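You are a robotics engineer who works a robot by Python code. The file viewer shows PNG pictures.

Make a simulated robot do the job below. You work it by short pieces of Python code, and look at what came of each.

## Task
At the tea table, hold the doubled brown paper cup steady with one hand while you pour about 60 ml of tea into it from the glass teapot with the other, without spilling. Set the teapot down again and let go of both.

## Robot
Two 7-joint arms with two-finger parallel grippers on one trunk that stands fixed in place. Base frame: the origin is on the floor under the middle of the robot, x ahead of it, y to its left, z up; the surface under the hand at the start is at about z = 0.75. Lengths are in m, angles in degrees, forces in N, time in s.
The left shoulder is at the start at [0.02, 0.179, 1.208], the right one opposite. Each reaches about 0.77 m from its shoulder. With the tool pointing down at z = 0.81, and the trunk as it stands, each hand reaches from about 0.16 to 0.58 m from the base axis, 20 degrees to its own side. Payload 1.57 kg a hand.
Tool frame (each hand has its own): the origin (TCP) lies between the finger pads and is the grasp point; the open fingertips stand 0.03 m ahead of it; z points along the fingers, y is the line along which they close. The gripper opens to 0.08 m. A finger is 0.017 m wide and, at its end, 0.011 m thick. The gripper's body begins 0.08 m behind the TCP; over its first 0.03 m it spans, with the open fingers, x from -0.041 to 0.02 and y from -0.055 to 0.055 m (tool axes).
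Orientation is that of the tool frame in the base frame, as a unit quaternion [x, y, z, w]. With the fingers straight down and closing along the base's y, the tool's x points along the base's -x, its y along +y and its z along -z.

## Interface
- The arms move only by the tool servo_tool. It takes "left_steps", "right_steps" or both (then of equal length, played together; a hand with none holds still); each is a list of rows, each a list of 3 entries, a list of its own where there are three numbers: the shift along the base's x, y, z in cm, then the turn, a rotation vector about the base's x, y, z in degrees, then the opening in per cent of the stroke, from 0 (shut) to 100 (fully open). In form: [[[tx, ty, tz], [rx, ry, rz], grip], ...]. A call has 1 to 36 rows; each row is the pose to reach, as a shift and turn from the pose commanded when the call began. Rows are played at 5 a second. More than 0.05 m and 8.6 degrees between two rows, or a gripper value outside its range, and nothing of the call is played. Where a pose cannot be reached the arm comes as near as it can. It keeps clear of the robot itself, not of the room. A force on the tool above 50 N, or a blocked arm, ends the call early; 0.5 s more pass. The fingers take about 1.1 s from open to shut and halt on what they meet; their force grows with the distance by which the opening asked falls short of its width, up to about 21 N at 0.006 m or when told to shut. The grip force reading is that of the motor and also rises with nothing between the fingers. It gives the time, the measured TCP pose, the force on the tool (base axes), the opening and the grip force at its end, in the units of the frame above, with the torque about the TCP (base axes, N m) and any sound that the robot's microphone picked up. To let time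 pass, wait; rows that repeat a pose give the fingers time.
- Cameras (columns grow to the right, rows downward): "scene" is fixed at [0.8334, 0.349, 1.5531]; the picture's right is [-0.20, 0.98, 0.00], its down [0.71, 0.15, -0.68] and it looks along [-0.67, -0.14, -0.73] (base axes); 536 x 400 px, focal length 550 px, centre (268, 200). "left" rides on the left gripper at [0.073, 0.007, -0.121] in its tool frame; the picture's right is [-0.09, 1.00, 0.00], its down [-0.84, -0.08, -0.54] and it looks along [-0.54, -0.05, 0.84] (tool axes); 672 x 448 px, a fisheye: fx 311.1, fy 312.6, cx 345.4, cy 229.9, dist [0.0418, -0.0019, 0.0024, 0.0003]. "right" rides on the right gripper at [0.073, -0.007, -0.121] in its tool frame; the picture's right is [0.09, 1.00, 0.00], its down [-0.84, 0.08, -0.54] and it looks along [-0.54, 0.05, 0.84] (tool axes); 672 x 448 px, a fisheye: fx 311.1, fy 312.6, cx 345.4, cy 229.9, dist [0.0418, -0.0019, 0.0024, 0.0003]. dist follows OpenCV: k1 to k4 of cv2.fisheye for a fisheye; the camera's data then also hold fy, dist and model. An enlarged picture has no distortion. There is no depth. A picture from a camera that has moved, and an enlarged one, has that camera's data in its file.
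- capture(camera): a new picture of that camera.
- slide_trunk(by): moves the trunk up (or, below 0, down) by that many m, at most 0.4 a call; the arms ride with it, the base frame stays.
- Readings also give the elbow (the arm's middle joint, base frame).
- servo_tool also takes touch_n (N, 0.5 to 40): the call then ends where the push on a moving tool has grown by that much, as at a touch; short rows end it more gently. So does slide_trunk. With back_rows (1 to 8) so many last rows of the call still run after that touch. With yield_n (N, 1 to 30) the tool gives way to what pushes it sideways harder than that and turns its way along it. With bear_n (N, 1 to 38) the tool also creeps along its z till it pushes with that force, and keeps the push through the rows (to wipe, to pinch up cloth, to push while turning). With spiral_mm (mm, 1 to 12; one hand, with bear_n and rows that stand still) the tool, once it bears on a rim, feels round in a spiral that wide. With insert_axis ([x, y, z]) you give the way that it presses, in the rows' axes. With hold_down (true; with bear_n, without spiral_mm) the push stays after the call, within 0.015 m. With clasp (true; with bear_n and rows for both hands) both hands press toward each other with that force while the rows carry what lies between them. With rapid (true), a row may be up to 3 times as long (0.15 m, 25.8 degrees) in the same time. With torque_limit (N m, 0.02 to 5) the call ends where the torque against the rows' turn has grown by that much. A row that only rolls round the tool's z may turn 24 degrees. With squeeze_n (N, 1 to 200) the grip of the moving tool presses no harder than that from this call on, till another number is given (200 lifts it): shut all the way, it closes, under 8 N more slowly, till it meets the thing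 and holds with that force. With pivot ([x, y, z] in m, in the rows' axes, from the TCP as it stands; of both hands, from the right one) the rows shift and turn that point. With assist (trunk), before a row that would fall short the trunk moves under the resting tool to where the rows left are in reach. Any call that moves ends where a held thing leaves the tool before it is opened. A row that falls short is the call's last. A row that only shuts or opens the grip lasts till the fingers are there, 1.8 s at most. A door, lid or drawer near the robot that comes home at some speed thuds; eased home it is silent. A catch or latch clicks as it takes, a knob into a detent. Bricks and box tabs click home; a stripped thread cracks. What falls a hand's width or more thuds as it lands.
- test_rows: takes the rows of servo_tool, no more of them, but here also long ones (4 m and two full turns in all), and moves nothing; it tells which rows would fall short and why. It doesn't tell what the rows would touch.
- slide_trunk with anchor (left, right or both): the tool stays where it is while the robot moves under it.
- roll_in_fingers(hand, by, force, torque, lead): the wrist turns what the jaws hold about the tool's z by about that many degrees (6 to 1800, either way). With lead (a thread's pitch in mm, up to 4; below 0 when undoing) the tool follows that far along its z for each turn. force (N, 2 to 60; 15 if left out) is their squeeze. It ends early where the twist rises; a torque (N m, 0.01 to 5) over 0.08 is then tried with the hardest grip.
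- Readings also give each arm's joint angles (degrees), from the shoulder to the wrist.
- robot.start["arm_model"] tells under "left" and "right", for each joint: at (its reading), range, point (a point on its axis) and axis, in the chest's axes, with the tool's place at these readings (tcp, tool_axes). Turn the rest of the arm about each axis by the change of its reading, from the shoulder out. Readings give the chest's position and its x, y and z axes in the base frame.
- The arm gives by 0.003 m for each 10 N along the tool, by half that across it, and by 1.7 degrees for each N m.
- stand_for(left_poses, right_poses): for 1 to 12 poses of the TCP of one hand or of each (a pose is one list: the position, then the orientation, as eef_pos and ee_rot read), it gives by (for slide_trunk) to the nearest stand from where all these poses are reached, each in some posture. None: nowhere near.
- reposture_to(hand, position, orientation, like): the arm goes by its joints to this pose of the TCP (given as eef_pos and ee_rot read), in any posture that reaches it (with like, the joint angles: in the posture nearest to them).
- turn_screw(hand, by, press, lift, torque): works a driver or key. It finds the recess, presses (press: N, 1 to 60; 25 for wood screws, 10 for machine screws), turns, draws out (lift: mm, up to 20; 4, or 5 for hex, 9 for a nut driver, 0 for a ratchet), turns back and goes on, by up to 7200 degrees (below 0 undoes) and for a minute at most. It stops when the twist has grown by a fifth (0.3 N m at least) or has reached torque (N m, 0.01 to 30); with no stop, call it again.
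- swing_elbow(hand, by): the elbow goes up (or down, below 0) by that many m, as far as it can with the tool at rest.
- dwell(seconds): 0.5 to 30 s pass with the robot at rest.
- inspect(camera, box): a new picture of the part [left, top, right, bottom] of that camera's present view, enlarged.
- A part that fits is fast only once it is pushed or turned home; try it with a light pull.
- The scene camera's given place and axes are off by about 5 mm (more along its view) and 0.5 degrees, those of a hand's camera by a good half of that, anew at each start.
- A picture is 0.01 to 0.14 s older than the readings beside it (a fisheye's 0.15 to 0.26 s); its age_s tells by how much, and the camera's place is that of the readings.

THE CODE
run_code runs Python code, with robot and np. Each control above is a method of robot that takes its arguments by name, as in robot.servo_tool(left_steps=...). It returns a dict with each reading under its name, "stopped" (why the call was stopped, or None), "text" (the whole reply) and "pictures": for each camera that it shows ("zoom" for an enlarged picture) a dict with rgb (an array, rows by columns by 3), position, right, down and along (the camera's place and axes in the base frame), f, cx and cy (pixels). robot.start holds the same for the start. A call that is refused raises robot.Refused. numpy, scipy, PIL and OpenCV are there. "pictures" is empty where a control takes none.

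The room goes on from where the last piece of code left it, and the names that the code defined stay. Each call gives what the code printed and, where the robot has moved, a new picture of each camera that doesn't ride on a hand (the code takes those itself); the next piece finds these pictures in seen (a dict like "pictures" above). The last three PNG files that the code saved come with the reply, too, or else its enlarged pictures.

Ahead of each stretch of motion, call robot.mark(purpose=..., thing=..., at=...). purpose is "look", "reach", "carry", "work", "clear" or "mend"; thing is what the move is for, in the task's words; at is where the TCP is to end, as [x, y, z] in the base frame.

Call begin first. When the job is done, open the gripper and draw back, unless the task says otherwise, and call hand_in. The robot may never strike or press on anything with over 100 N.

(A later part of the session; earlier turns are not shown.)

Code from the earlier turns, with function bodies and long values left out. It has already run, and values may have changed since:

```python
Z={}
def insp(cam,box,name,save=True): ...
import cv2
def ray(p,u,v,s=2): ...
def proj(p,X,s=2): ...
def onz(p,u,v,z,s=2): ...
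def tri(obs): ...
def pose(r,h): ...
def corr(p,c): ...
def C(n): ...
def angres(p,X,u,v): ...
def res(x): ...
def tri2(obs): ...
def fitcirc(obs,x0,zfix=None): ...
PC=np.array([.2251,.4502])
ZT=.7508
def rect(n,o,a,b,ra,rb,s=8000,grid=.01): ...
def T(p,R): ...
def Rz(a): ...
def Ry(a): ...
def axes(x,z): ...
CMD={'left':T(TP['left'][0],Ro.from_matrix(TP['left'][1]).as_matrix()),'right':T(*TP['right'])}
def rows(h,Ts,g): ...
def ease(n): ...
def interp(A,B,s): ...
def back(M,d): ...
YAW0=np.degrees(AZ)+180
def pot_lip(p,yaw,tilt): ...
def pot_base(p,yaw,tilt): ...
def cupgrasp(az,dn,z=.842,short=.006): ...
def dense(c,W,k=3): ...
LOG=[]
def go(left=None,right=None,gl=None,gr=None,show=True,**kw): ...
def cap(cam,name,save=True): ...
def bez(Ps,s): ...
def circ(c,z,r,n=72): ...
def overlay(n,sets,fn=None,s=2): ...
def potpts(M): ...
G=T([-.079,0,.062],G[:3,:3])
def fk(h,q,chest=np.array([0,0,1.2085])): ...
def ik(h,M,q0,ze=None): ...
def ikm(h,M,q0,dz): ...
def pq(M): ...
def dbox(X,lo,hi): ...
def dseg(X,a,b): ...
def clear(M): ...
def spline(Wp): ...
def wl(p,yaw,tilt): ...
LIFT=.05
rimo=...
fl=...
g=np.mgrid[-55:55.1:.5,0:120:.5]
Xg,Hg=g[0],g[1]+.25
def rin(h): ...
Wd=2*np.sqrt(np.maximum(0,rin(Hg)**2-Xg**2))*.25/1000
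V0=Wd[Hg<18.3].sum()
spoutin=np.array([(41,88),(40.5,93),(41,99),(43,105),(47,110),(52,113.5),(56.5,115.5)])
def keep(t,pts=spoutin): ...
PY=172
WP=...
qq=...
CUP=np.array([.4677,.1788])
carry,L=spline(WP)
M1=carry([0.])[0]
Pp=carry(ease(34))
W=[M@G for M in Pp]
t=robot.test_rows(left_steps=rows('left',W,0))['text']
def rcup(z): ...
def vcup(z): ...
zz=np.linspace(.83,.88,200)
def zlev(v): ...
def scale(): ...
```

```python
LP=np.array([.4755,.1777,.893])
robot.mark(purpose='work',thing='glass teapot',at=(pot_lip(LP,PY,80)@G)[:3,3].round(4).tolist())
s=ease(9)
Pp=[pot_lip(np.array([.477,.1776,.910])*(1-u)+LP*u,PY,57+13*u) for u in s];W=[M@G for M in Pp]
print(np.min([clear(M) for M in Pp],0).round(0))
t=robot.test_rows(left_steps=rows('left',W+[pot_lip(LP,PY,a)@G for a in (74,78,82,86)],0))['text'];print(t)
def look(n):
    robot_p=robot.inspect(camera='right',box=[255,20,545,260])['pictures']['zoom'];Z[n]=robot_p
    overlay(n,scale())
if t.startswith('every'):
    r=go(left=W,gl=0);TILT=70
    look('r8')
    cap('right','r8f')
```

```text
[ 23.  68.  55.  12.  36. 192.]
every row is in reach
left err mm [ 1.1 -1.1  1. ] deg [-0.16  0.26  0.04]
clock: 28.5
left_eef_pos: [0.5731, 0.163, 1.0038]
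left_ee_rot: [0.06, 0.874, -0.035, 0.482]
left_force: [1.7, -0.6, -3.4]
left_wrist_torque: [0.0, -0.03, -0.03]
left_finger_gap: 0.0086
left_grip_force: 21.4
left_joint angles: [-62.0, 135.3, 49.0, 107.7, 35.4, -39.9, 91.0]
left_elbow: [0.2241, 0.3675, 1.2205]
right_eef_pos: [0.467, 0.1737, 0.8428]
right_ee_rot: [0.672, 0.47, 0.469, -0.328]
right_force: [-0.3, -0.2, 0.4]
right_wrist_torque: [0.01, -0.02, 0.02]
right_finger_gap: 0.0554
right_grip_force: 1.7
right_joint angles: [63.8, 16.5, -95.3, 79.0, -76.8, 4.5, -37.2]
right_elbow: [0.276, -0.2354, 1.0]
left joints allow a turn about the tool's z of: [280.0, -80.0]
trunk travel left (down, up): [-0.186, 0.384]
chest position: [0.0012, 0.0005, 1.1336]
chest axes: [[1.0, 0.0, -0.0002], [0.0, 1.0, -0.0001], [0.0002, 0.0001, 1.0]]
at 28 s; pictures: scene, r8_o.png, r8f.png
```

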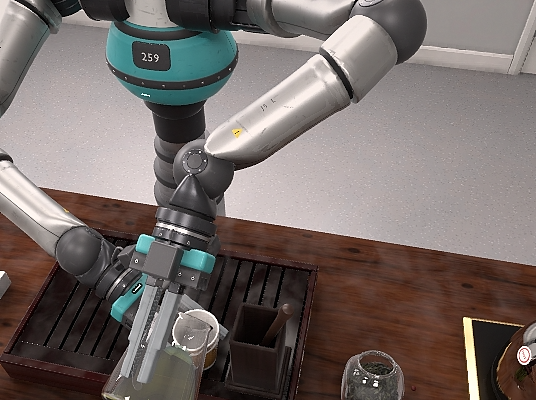

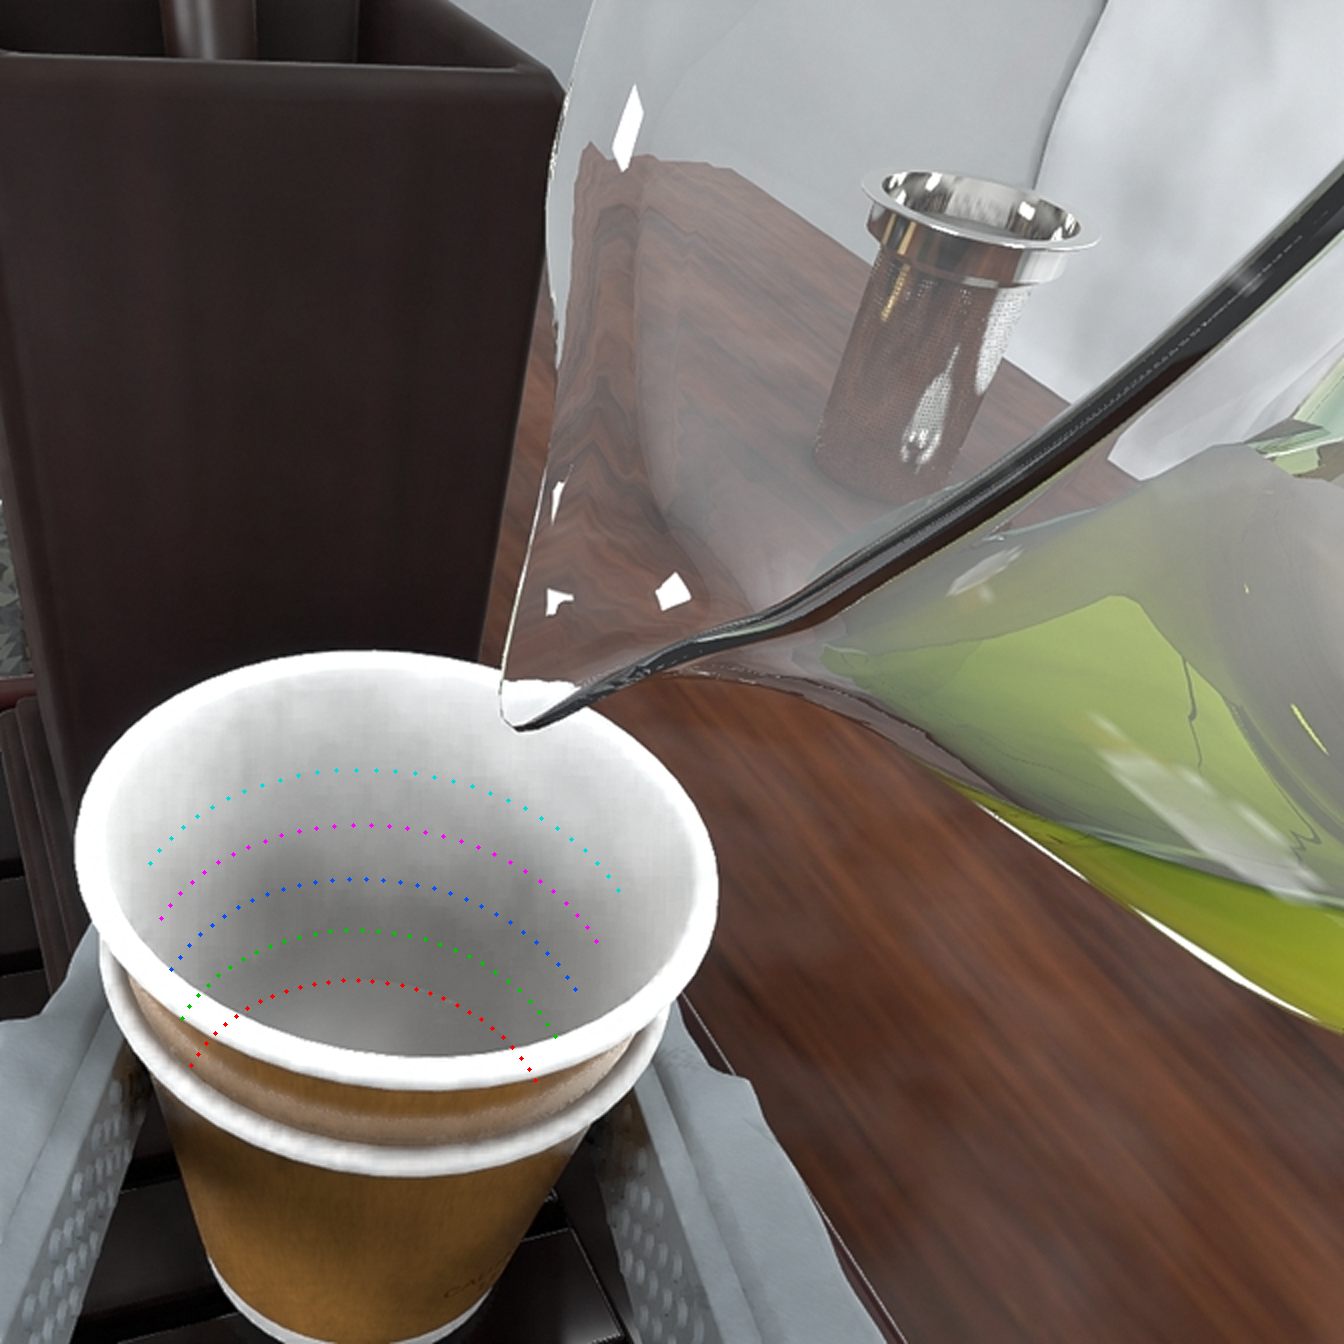

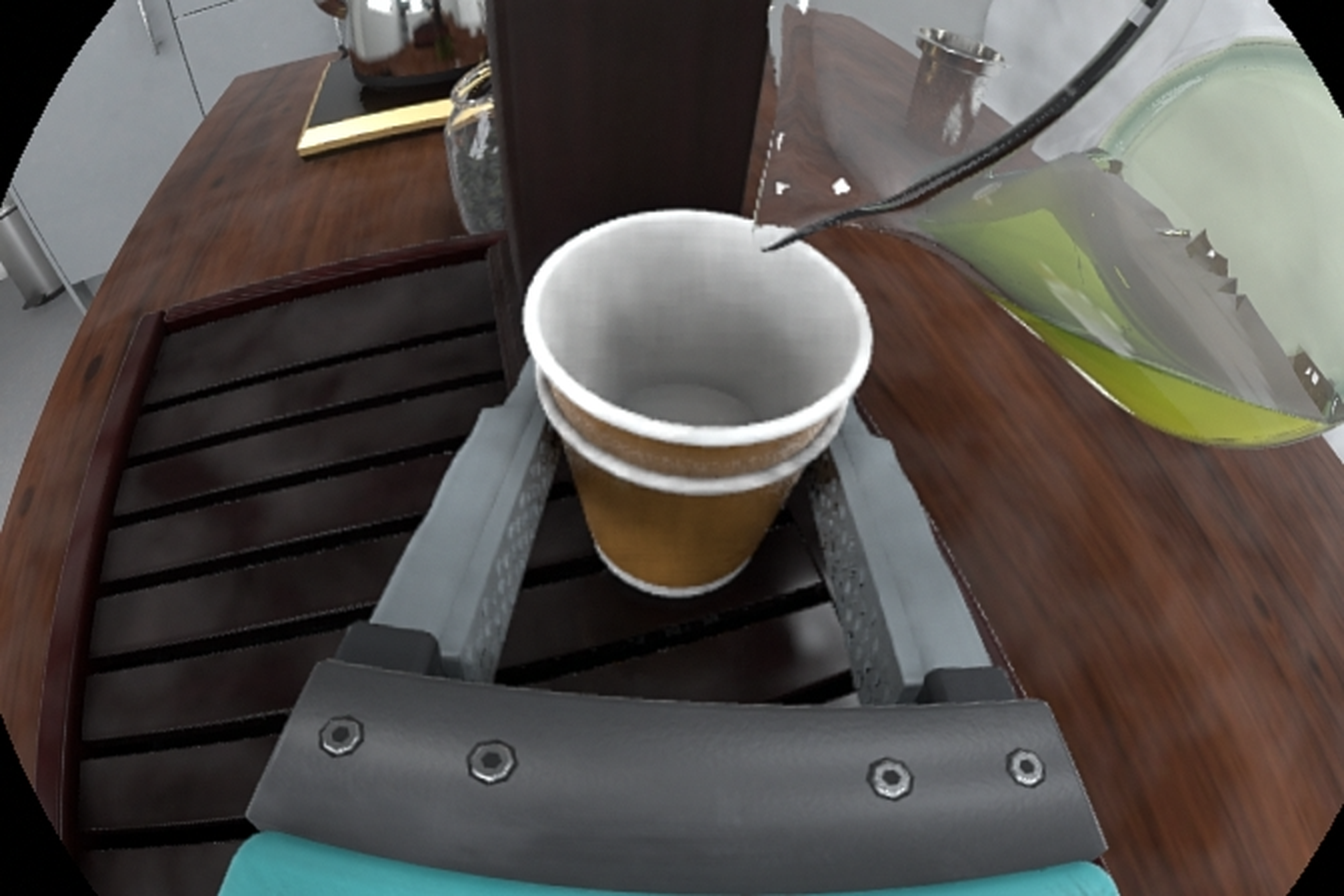

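```python
def tilt_to(a,n,show=True):
    global TILT
    W=[pot_lip(LP,PY,TILT+(a-TILT)*u)@G for u in np.arange(1,n+1)/n]
    r=go(left=W,gl=0,show=show);TILT=a;return r
r=tilt_to(77,7)
look('r9')
look('r9b')
```

```text
left err mm [ 0.2 -0.   0.1] deg [0.08 0.29 0.02]
clock: 30.2
left_eef_pos: [0.5582, 0.1661, 1.014]
left_ee_rot: [0.059, 0.843, -0.037, 0.534]
left_force: [-0.8, 0.0, -3.2]
left_wrist_torque: [0.02, 0.0, -0.02]
left_finger_gap: 0.0086
left_grip_force: 21.0
left_joint angles: [-60.1, 132.8, 45.5, 114.2, 20.1, -43.4, 103.2]
left_elbow: [0.2182, 0.3798, 1.2237]
right_eef_pos: [0.4669, 0.1737, 0.8428]
right_ee_rot: [0.673, 0.47, 0.469, -0.328]
right_force: [-0.6, 0.3, -1.3]
right_wrist_torque: [0.01, -0.01, 0.02]
right_finger_gap: 0.0554
right_grip_force: 1.9
right_joint angles: [63.6, 16.5, -95.2, 78.9, -76.7, 4.6, -37.5]
right_elbow: [0.276, -0.2354, 1.0]
left joints allow a turn about the tool's z of: [300.0, -70.0]
trunk travel left (down, up): [-0.186, 0.384]
chest position: [0.0012, 0.0005, 1.134]
chest axes: [[1.0, 0.0, -0.0002], [0.0, 1.0, -0.0001], [0.0002, 0.0001, 1.0]]
at 30 s; pictures: scene, r9_o.png, r9b_o.png
```

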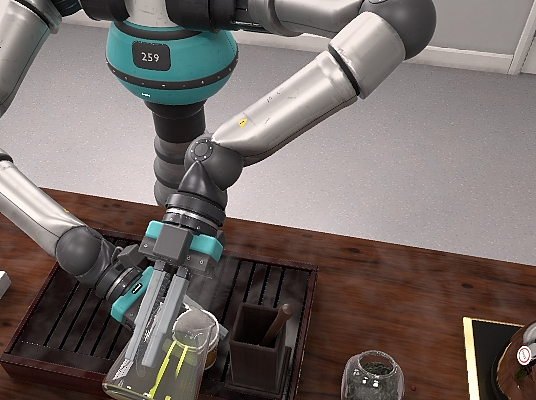

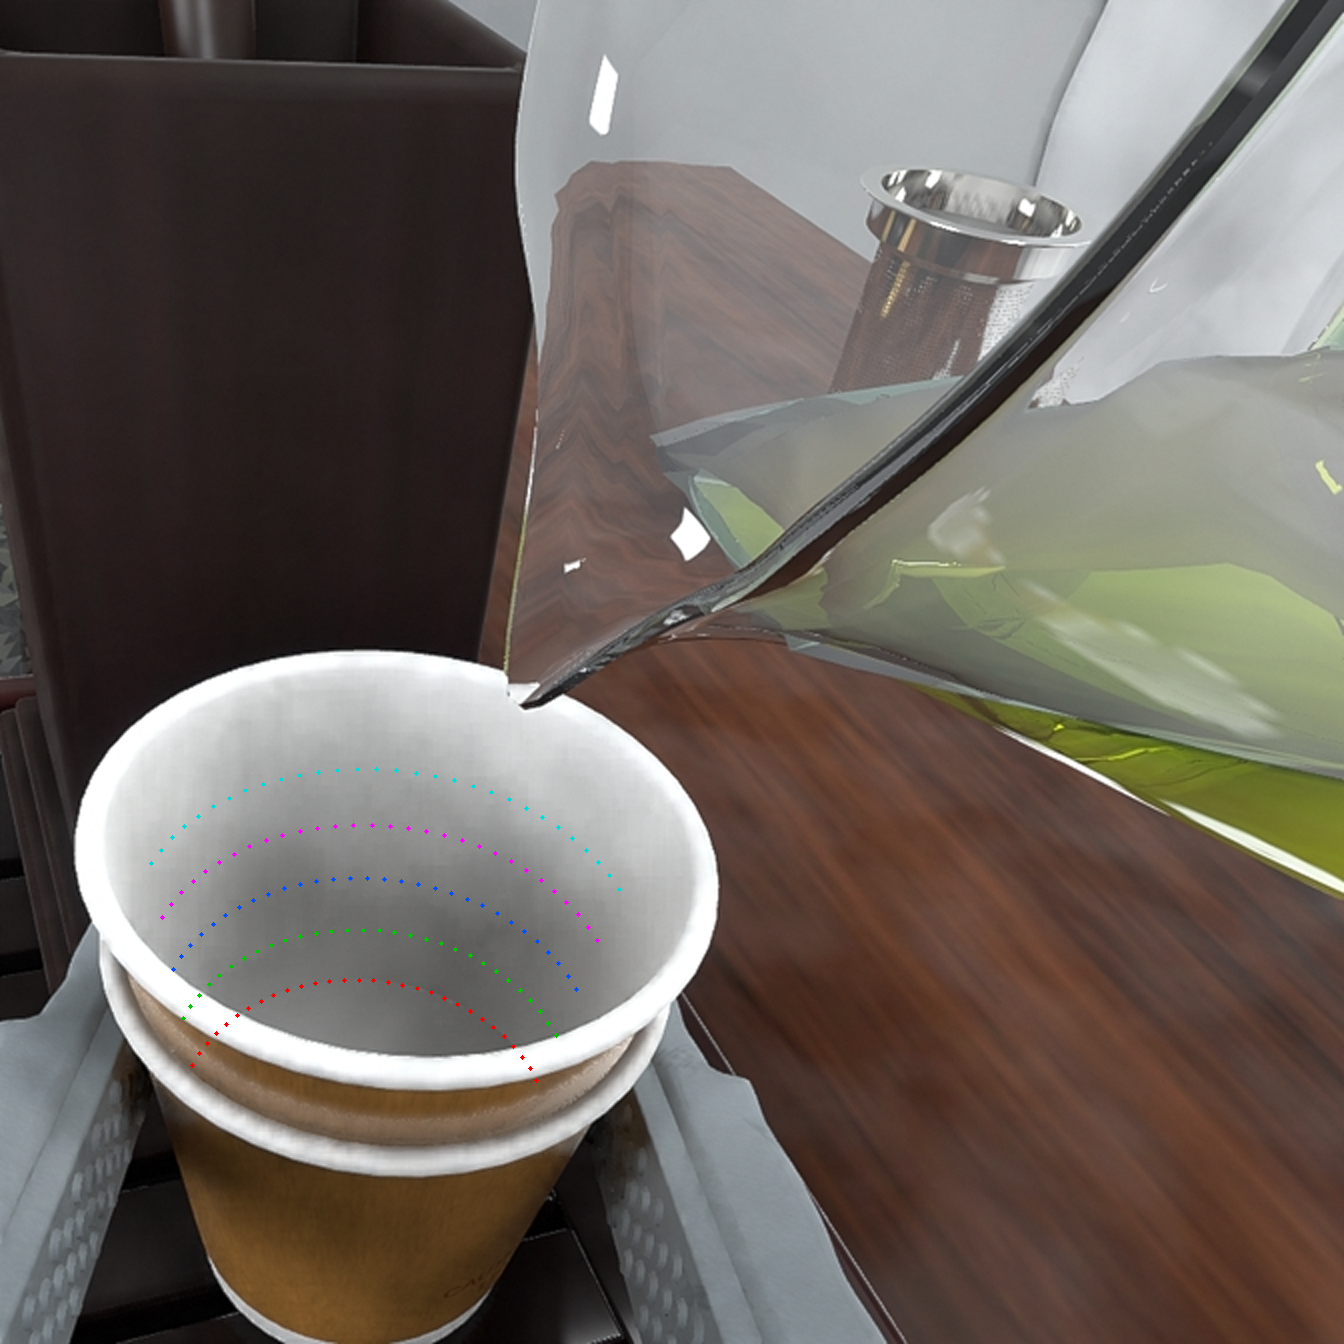

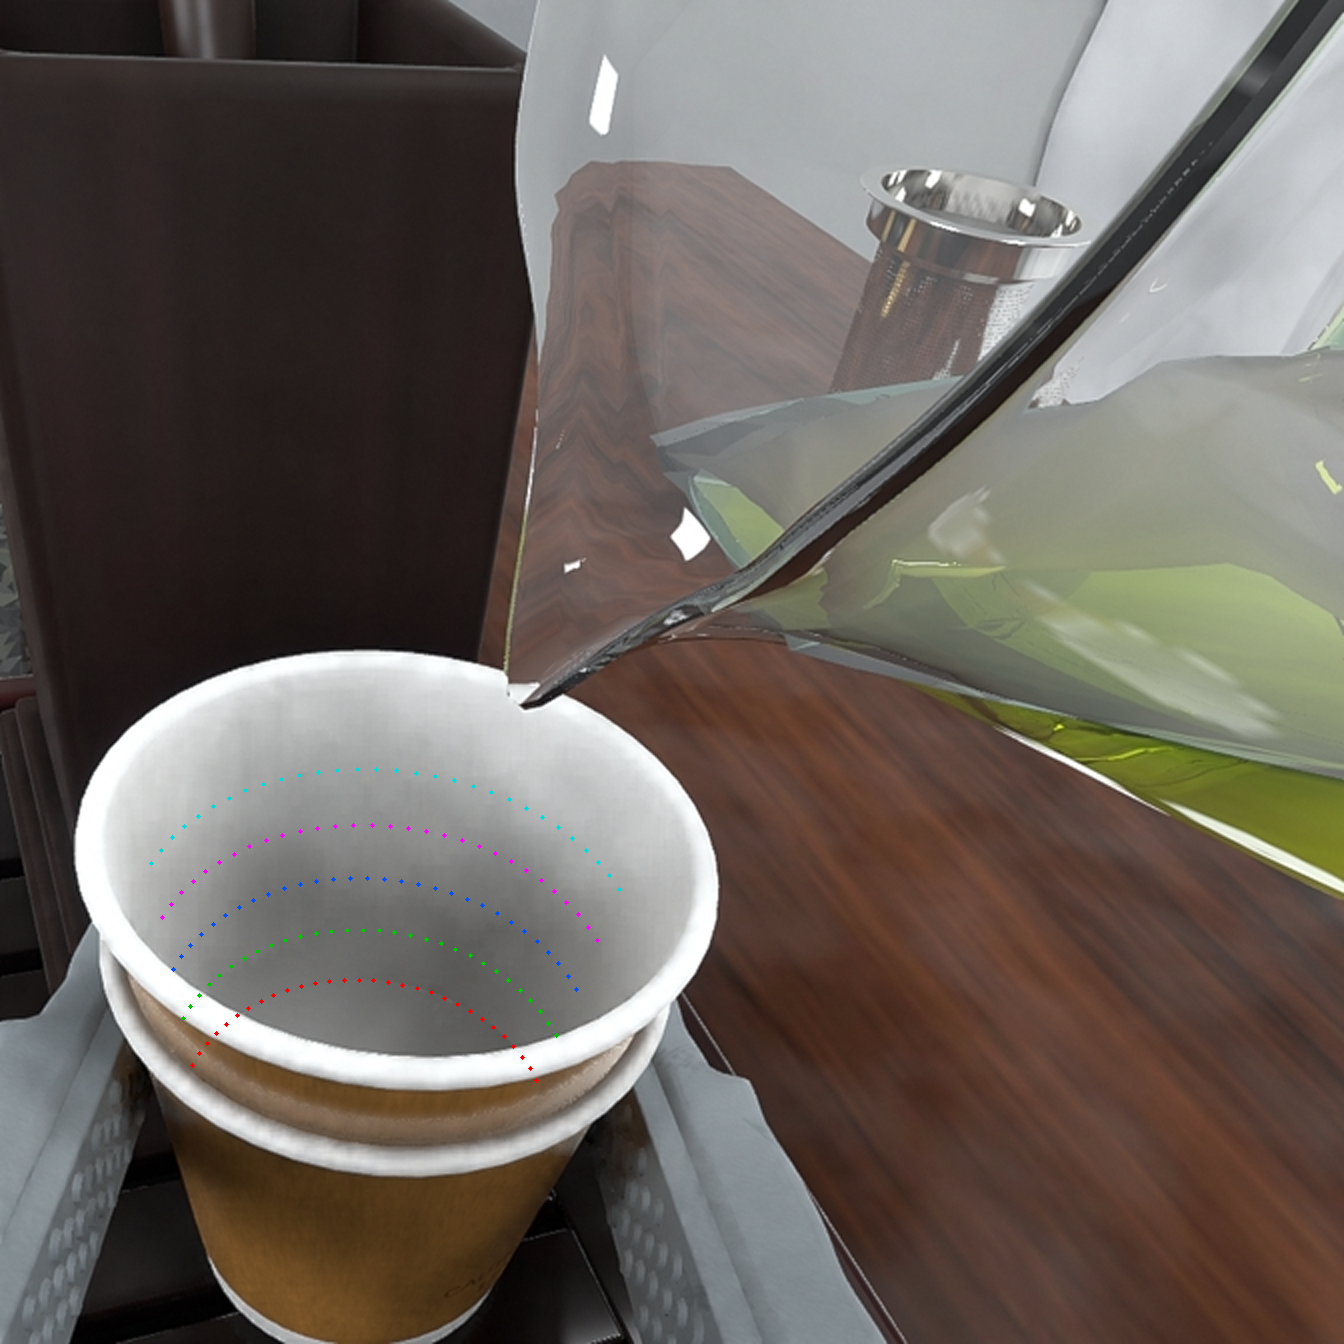

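```python
r=tilt_to(82,5)
look('r10')
cap('right','r10f')
look('r10b')
```

```text
left err mm [0.5 0.7 0.5] deg [ 0.11 -0.    0.24]
clock: 31.5
left_eef_pos: [0.5478, 0.1683, 1.0212]
left_ee_rot: [0.056, 0.817, -0.038, 0.572]
left_force: [0.3, -0.1, -3.4]
left_wrist_torque: [-0.01, 0.04, -0.03]
left_finger_gap: 0.0086
left_grip_force: 20.9
left_joint angles: [-58.0, 132.4, 40.9, 118.8, 8.5, -47.6, 113.5]
left_elbow: [0.2104, 0.3826, 1.2244]
right_eef_pos: [0.4671, 0.1736, 0.843]
right_ee_rot: [0.673, 0.469, 0.469, -0.327]
right_force: [0.0, -0.3, -1.0]
right_wrist_torque: [0.03, -0.02, 0.01]
right_finger_gap: 0.0554
right_grip_force: 2.3
right_joint angles: [63.6, 16.5, -95.0, 78.9, -77.0, 4.6, -37.2]
right_elbow: [0.276, -0.2354, 1.0]
left joints allow a turn about the tool's z of: [310.0, -70.0]
trunk travel left (down, up): [-0.186, 0.384]
chest position: [0.0012, 0.0005, 1.1341]
chest axes: [[1.0, 0.0, -0.0002], [0.0, 1.0, -0.0001], [0.0002, 0.0001, 1.0]]
at 33 s; pictures: scene, r10_o.png, r10f.png, r10b_o.png
```

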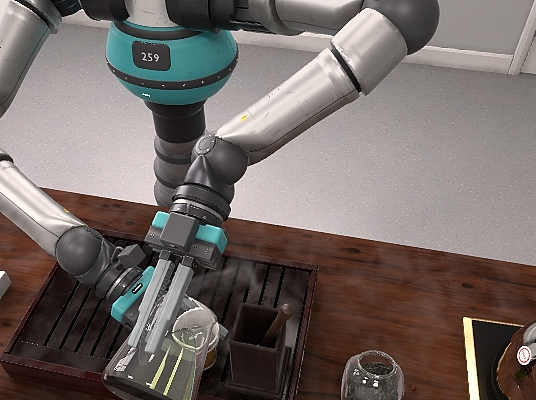

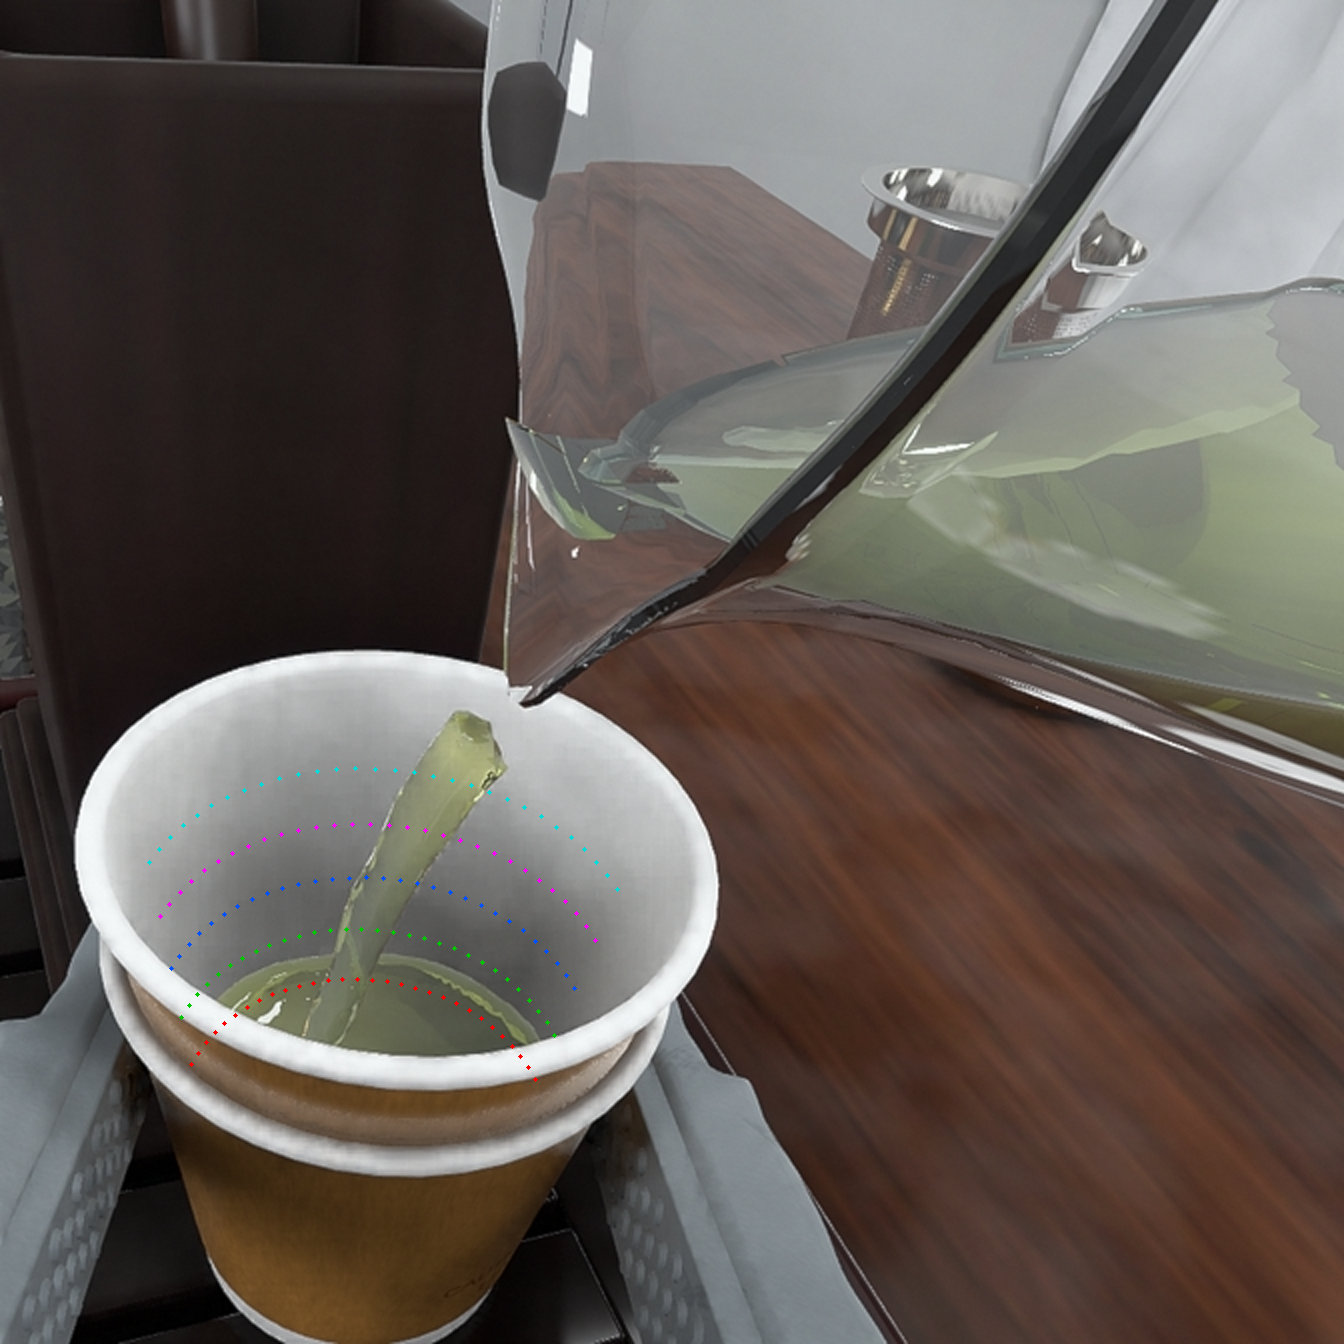

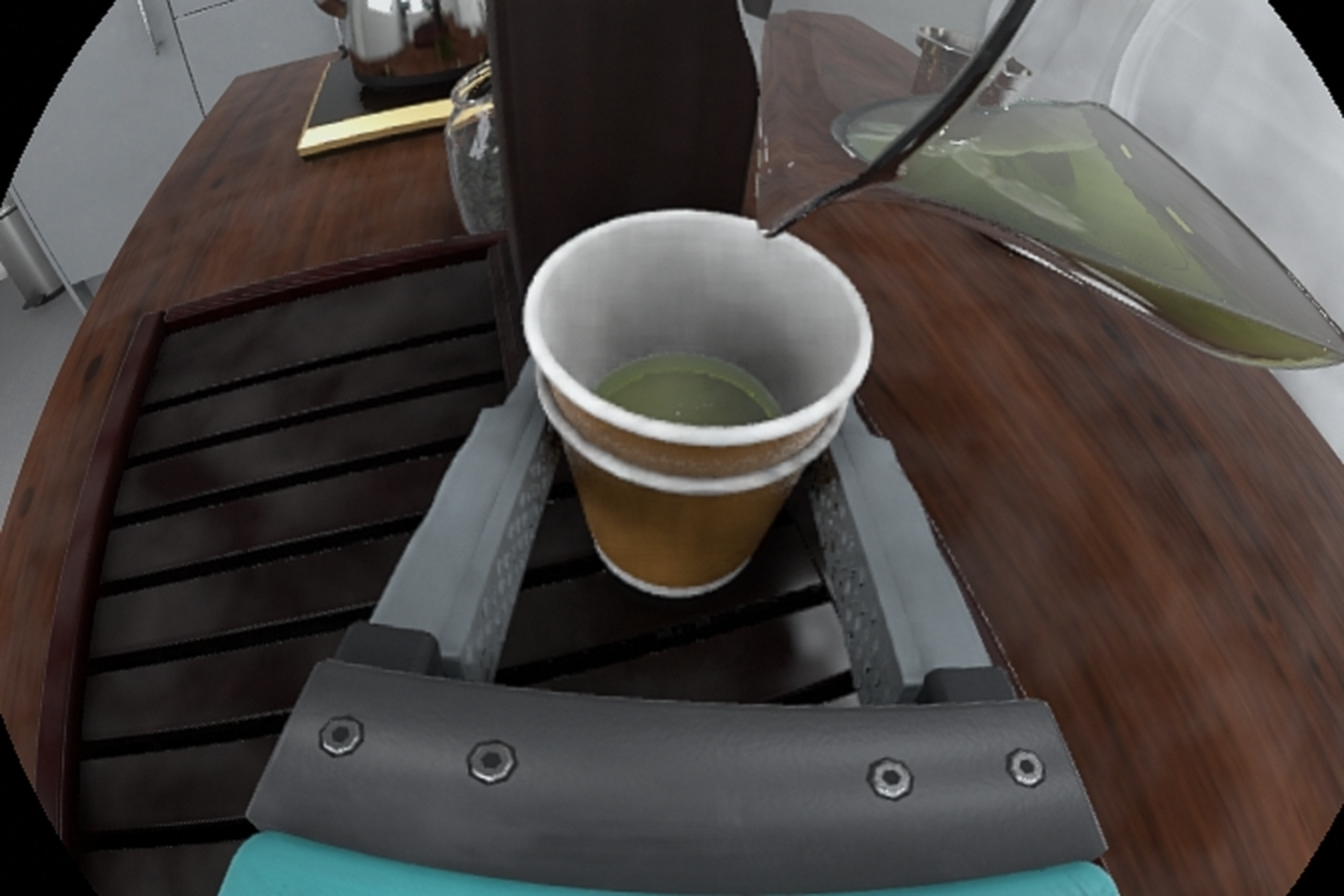

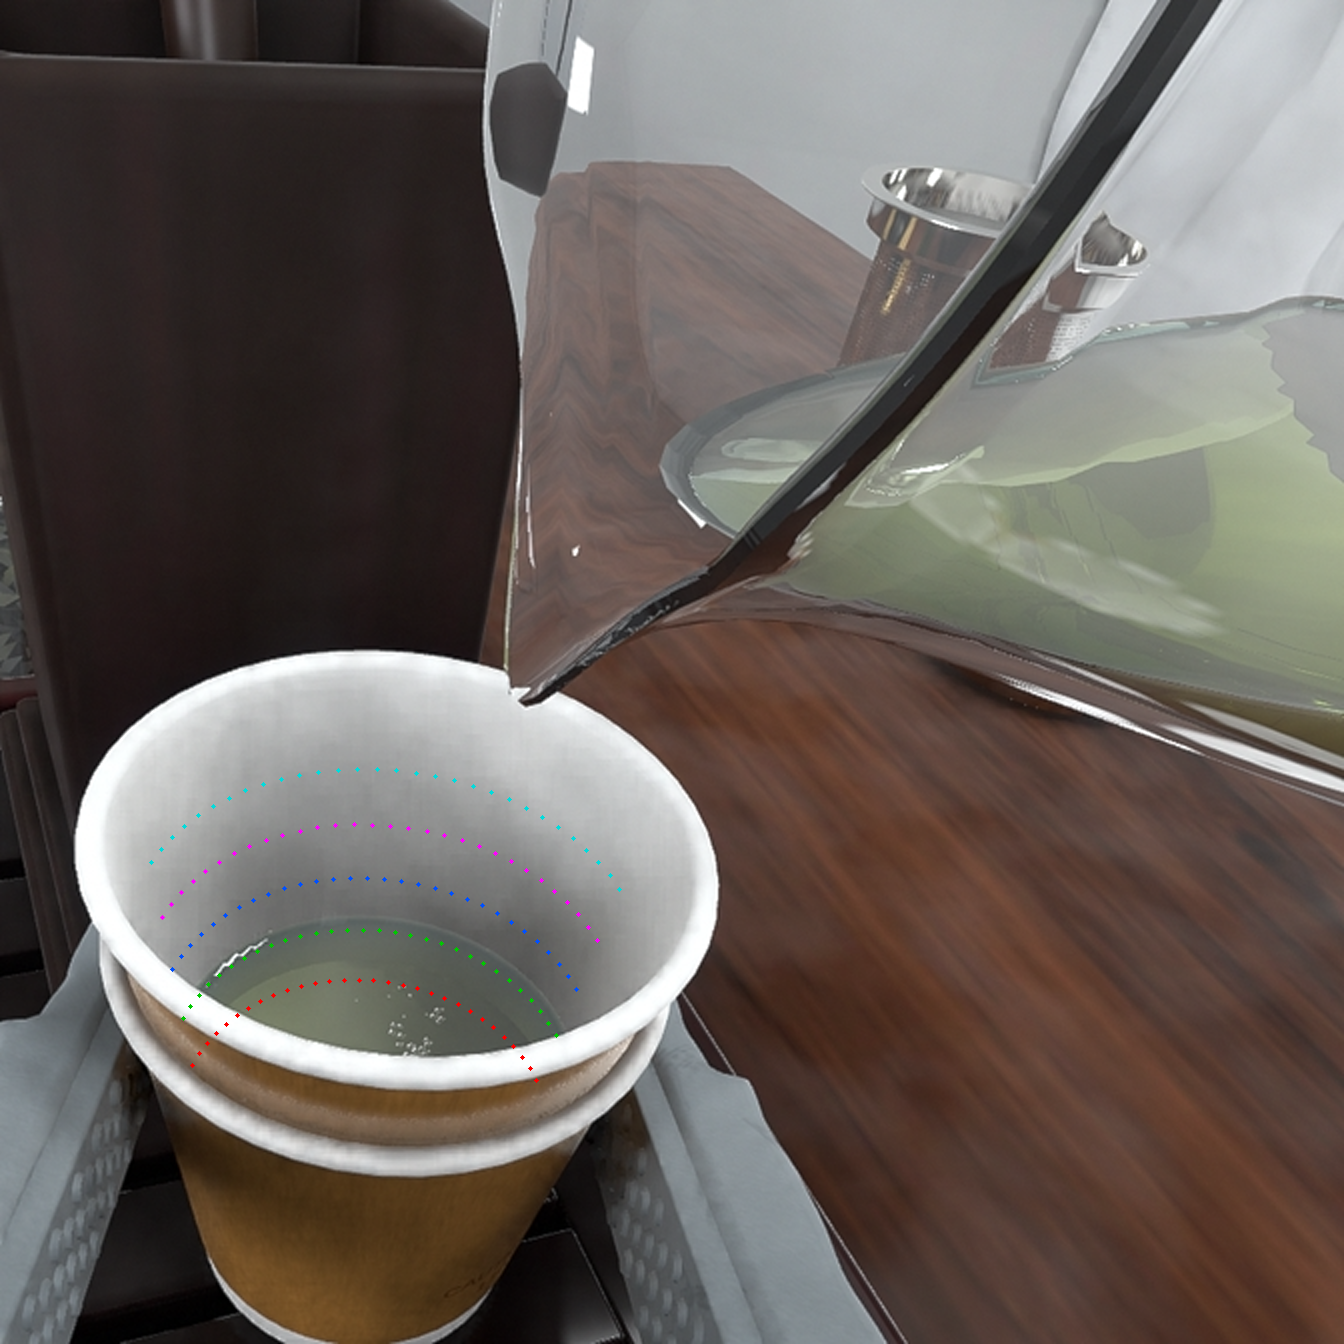

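```python
import time
r=tilt_to(86.2,6,show=False)
look('r11')
time.sleep(1.5)
look('r11b')
print(r['clock'],r['stopped'],r['right_finger_gap'],r['right_grip_force'])
```

```text
34.7 None 0.0554 2.0
at 36 s; pictures: scene, r11_o.png, r11b_o.png
```

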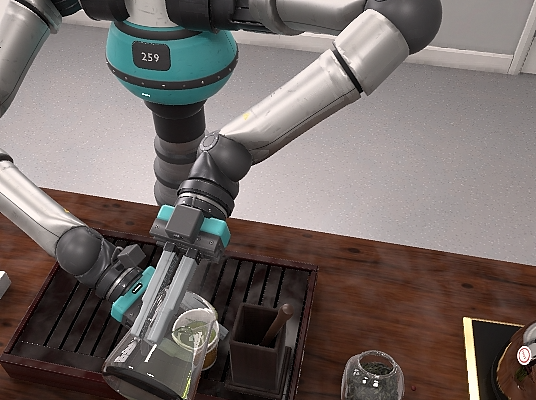

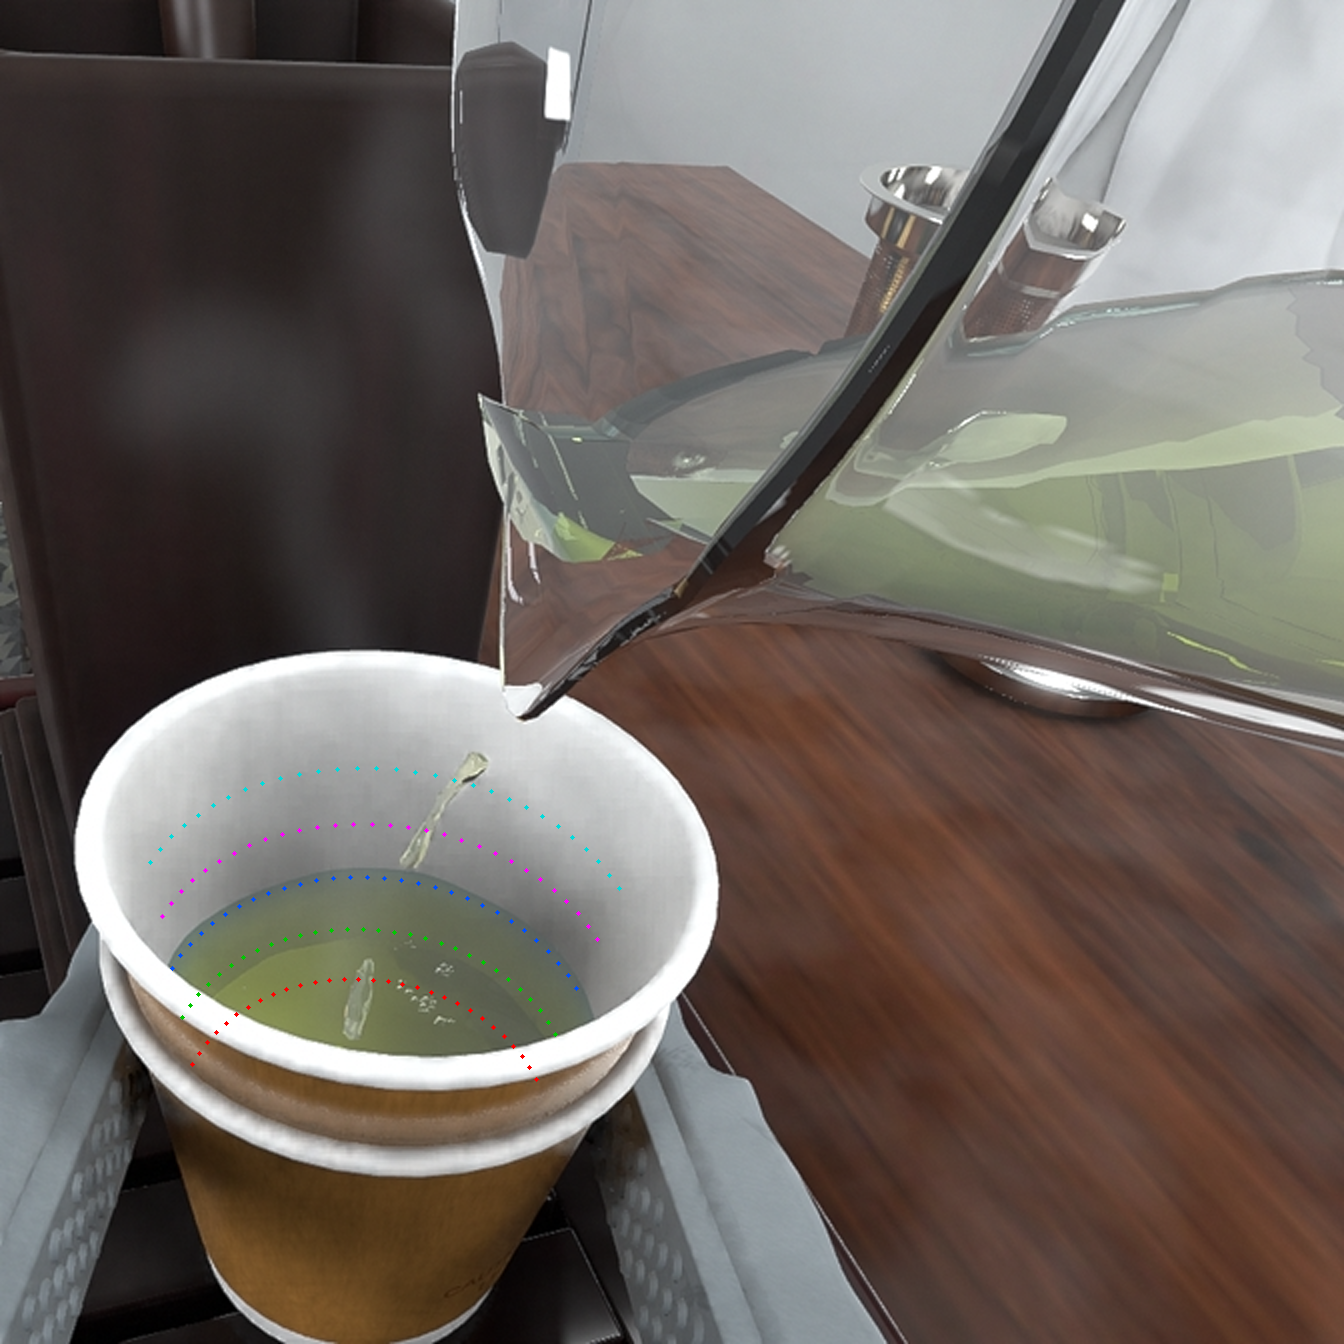

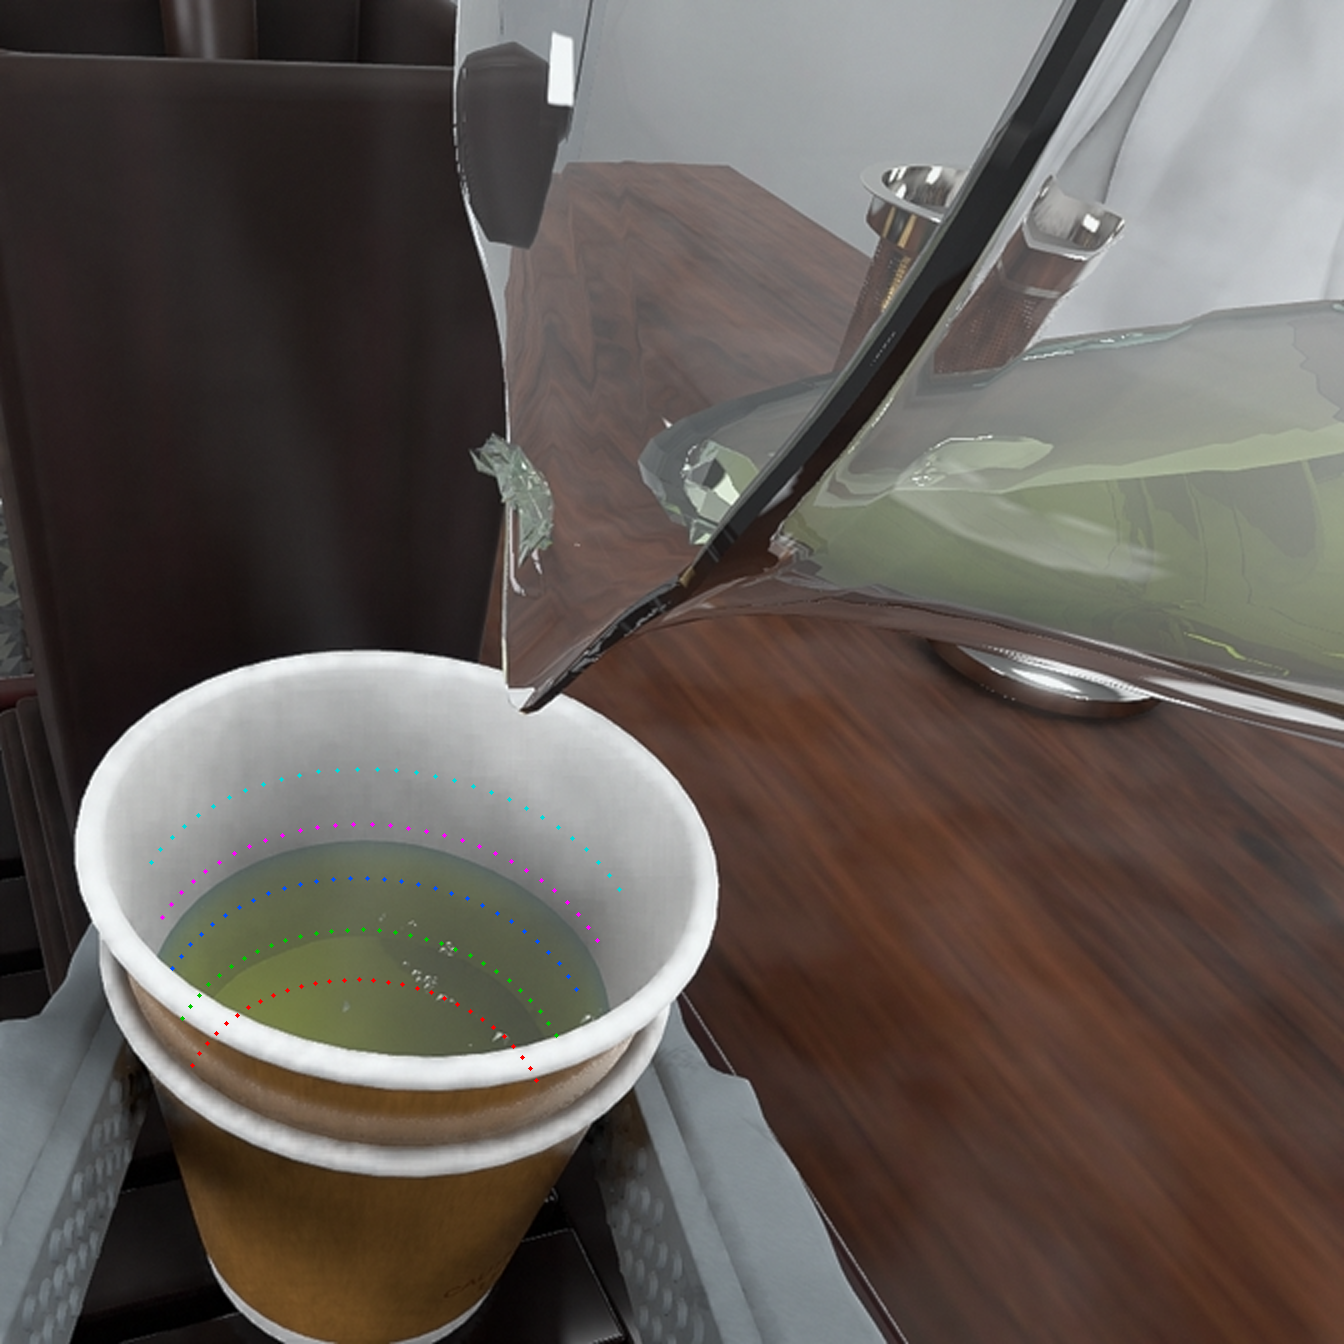

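```python
def level(n):
    out=[]
    for a in np.radians([50,60,70,80,90]):
        z=np.linspace(.835,.876,411);c=CUP+np.outer((.879-z)/.049,[.0002,.0007])
        X=np.c_[c+rcup(z)[:,None]*[np.cos(a),np.sin(a)],z]
        uv=(proj(C(n),X,1)-.5).astype(np.float32)
        b=cv2.remap(np.ascontiguousarray(Z[n]['rgb']).astype(np.float32),uv[None,:,0],uv[None,:,1],cv2.INTER_LINEAR)[0].sum(1)
        d=b[10:]-b[:-10];out.append(vcup(z[5+d.argmax()]))
    return np.round(out,1)
look('r12');v=np.median(level('r12'));print(level('r10b'),level('r11b'),level('r12'))
if v<57:
    r=tilt_to(86.2+min(1.3,(62-v)/6.3),2,show=False)
    time.sleep(1.5)
    look('r12b');print(TILT,level('r12b'))
```

```text
[24.  24.2 24.4 24.2 24.4] [54.2 54.2 23.6 54.4 53.3] [54.2 24.6 23.6 54.4 53.3]
87.5 [61.8 61.3 61.5 61.1 61.3]
at 37 s; pictures: scene, r12_o.png, r12b_o.png
```

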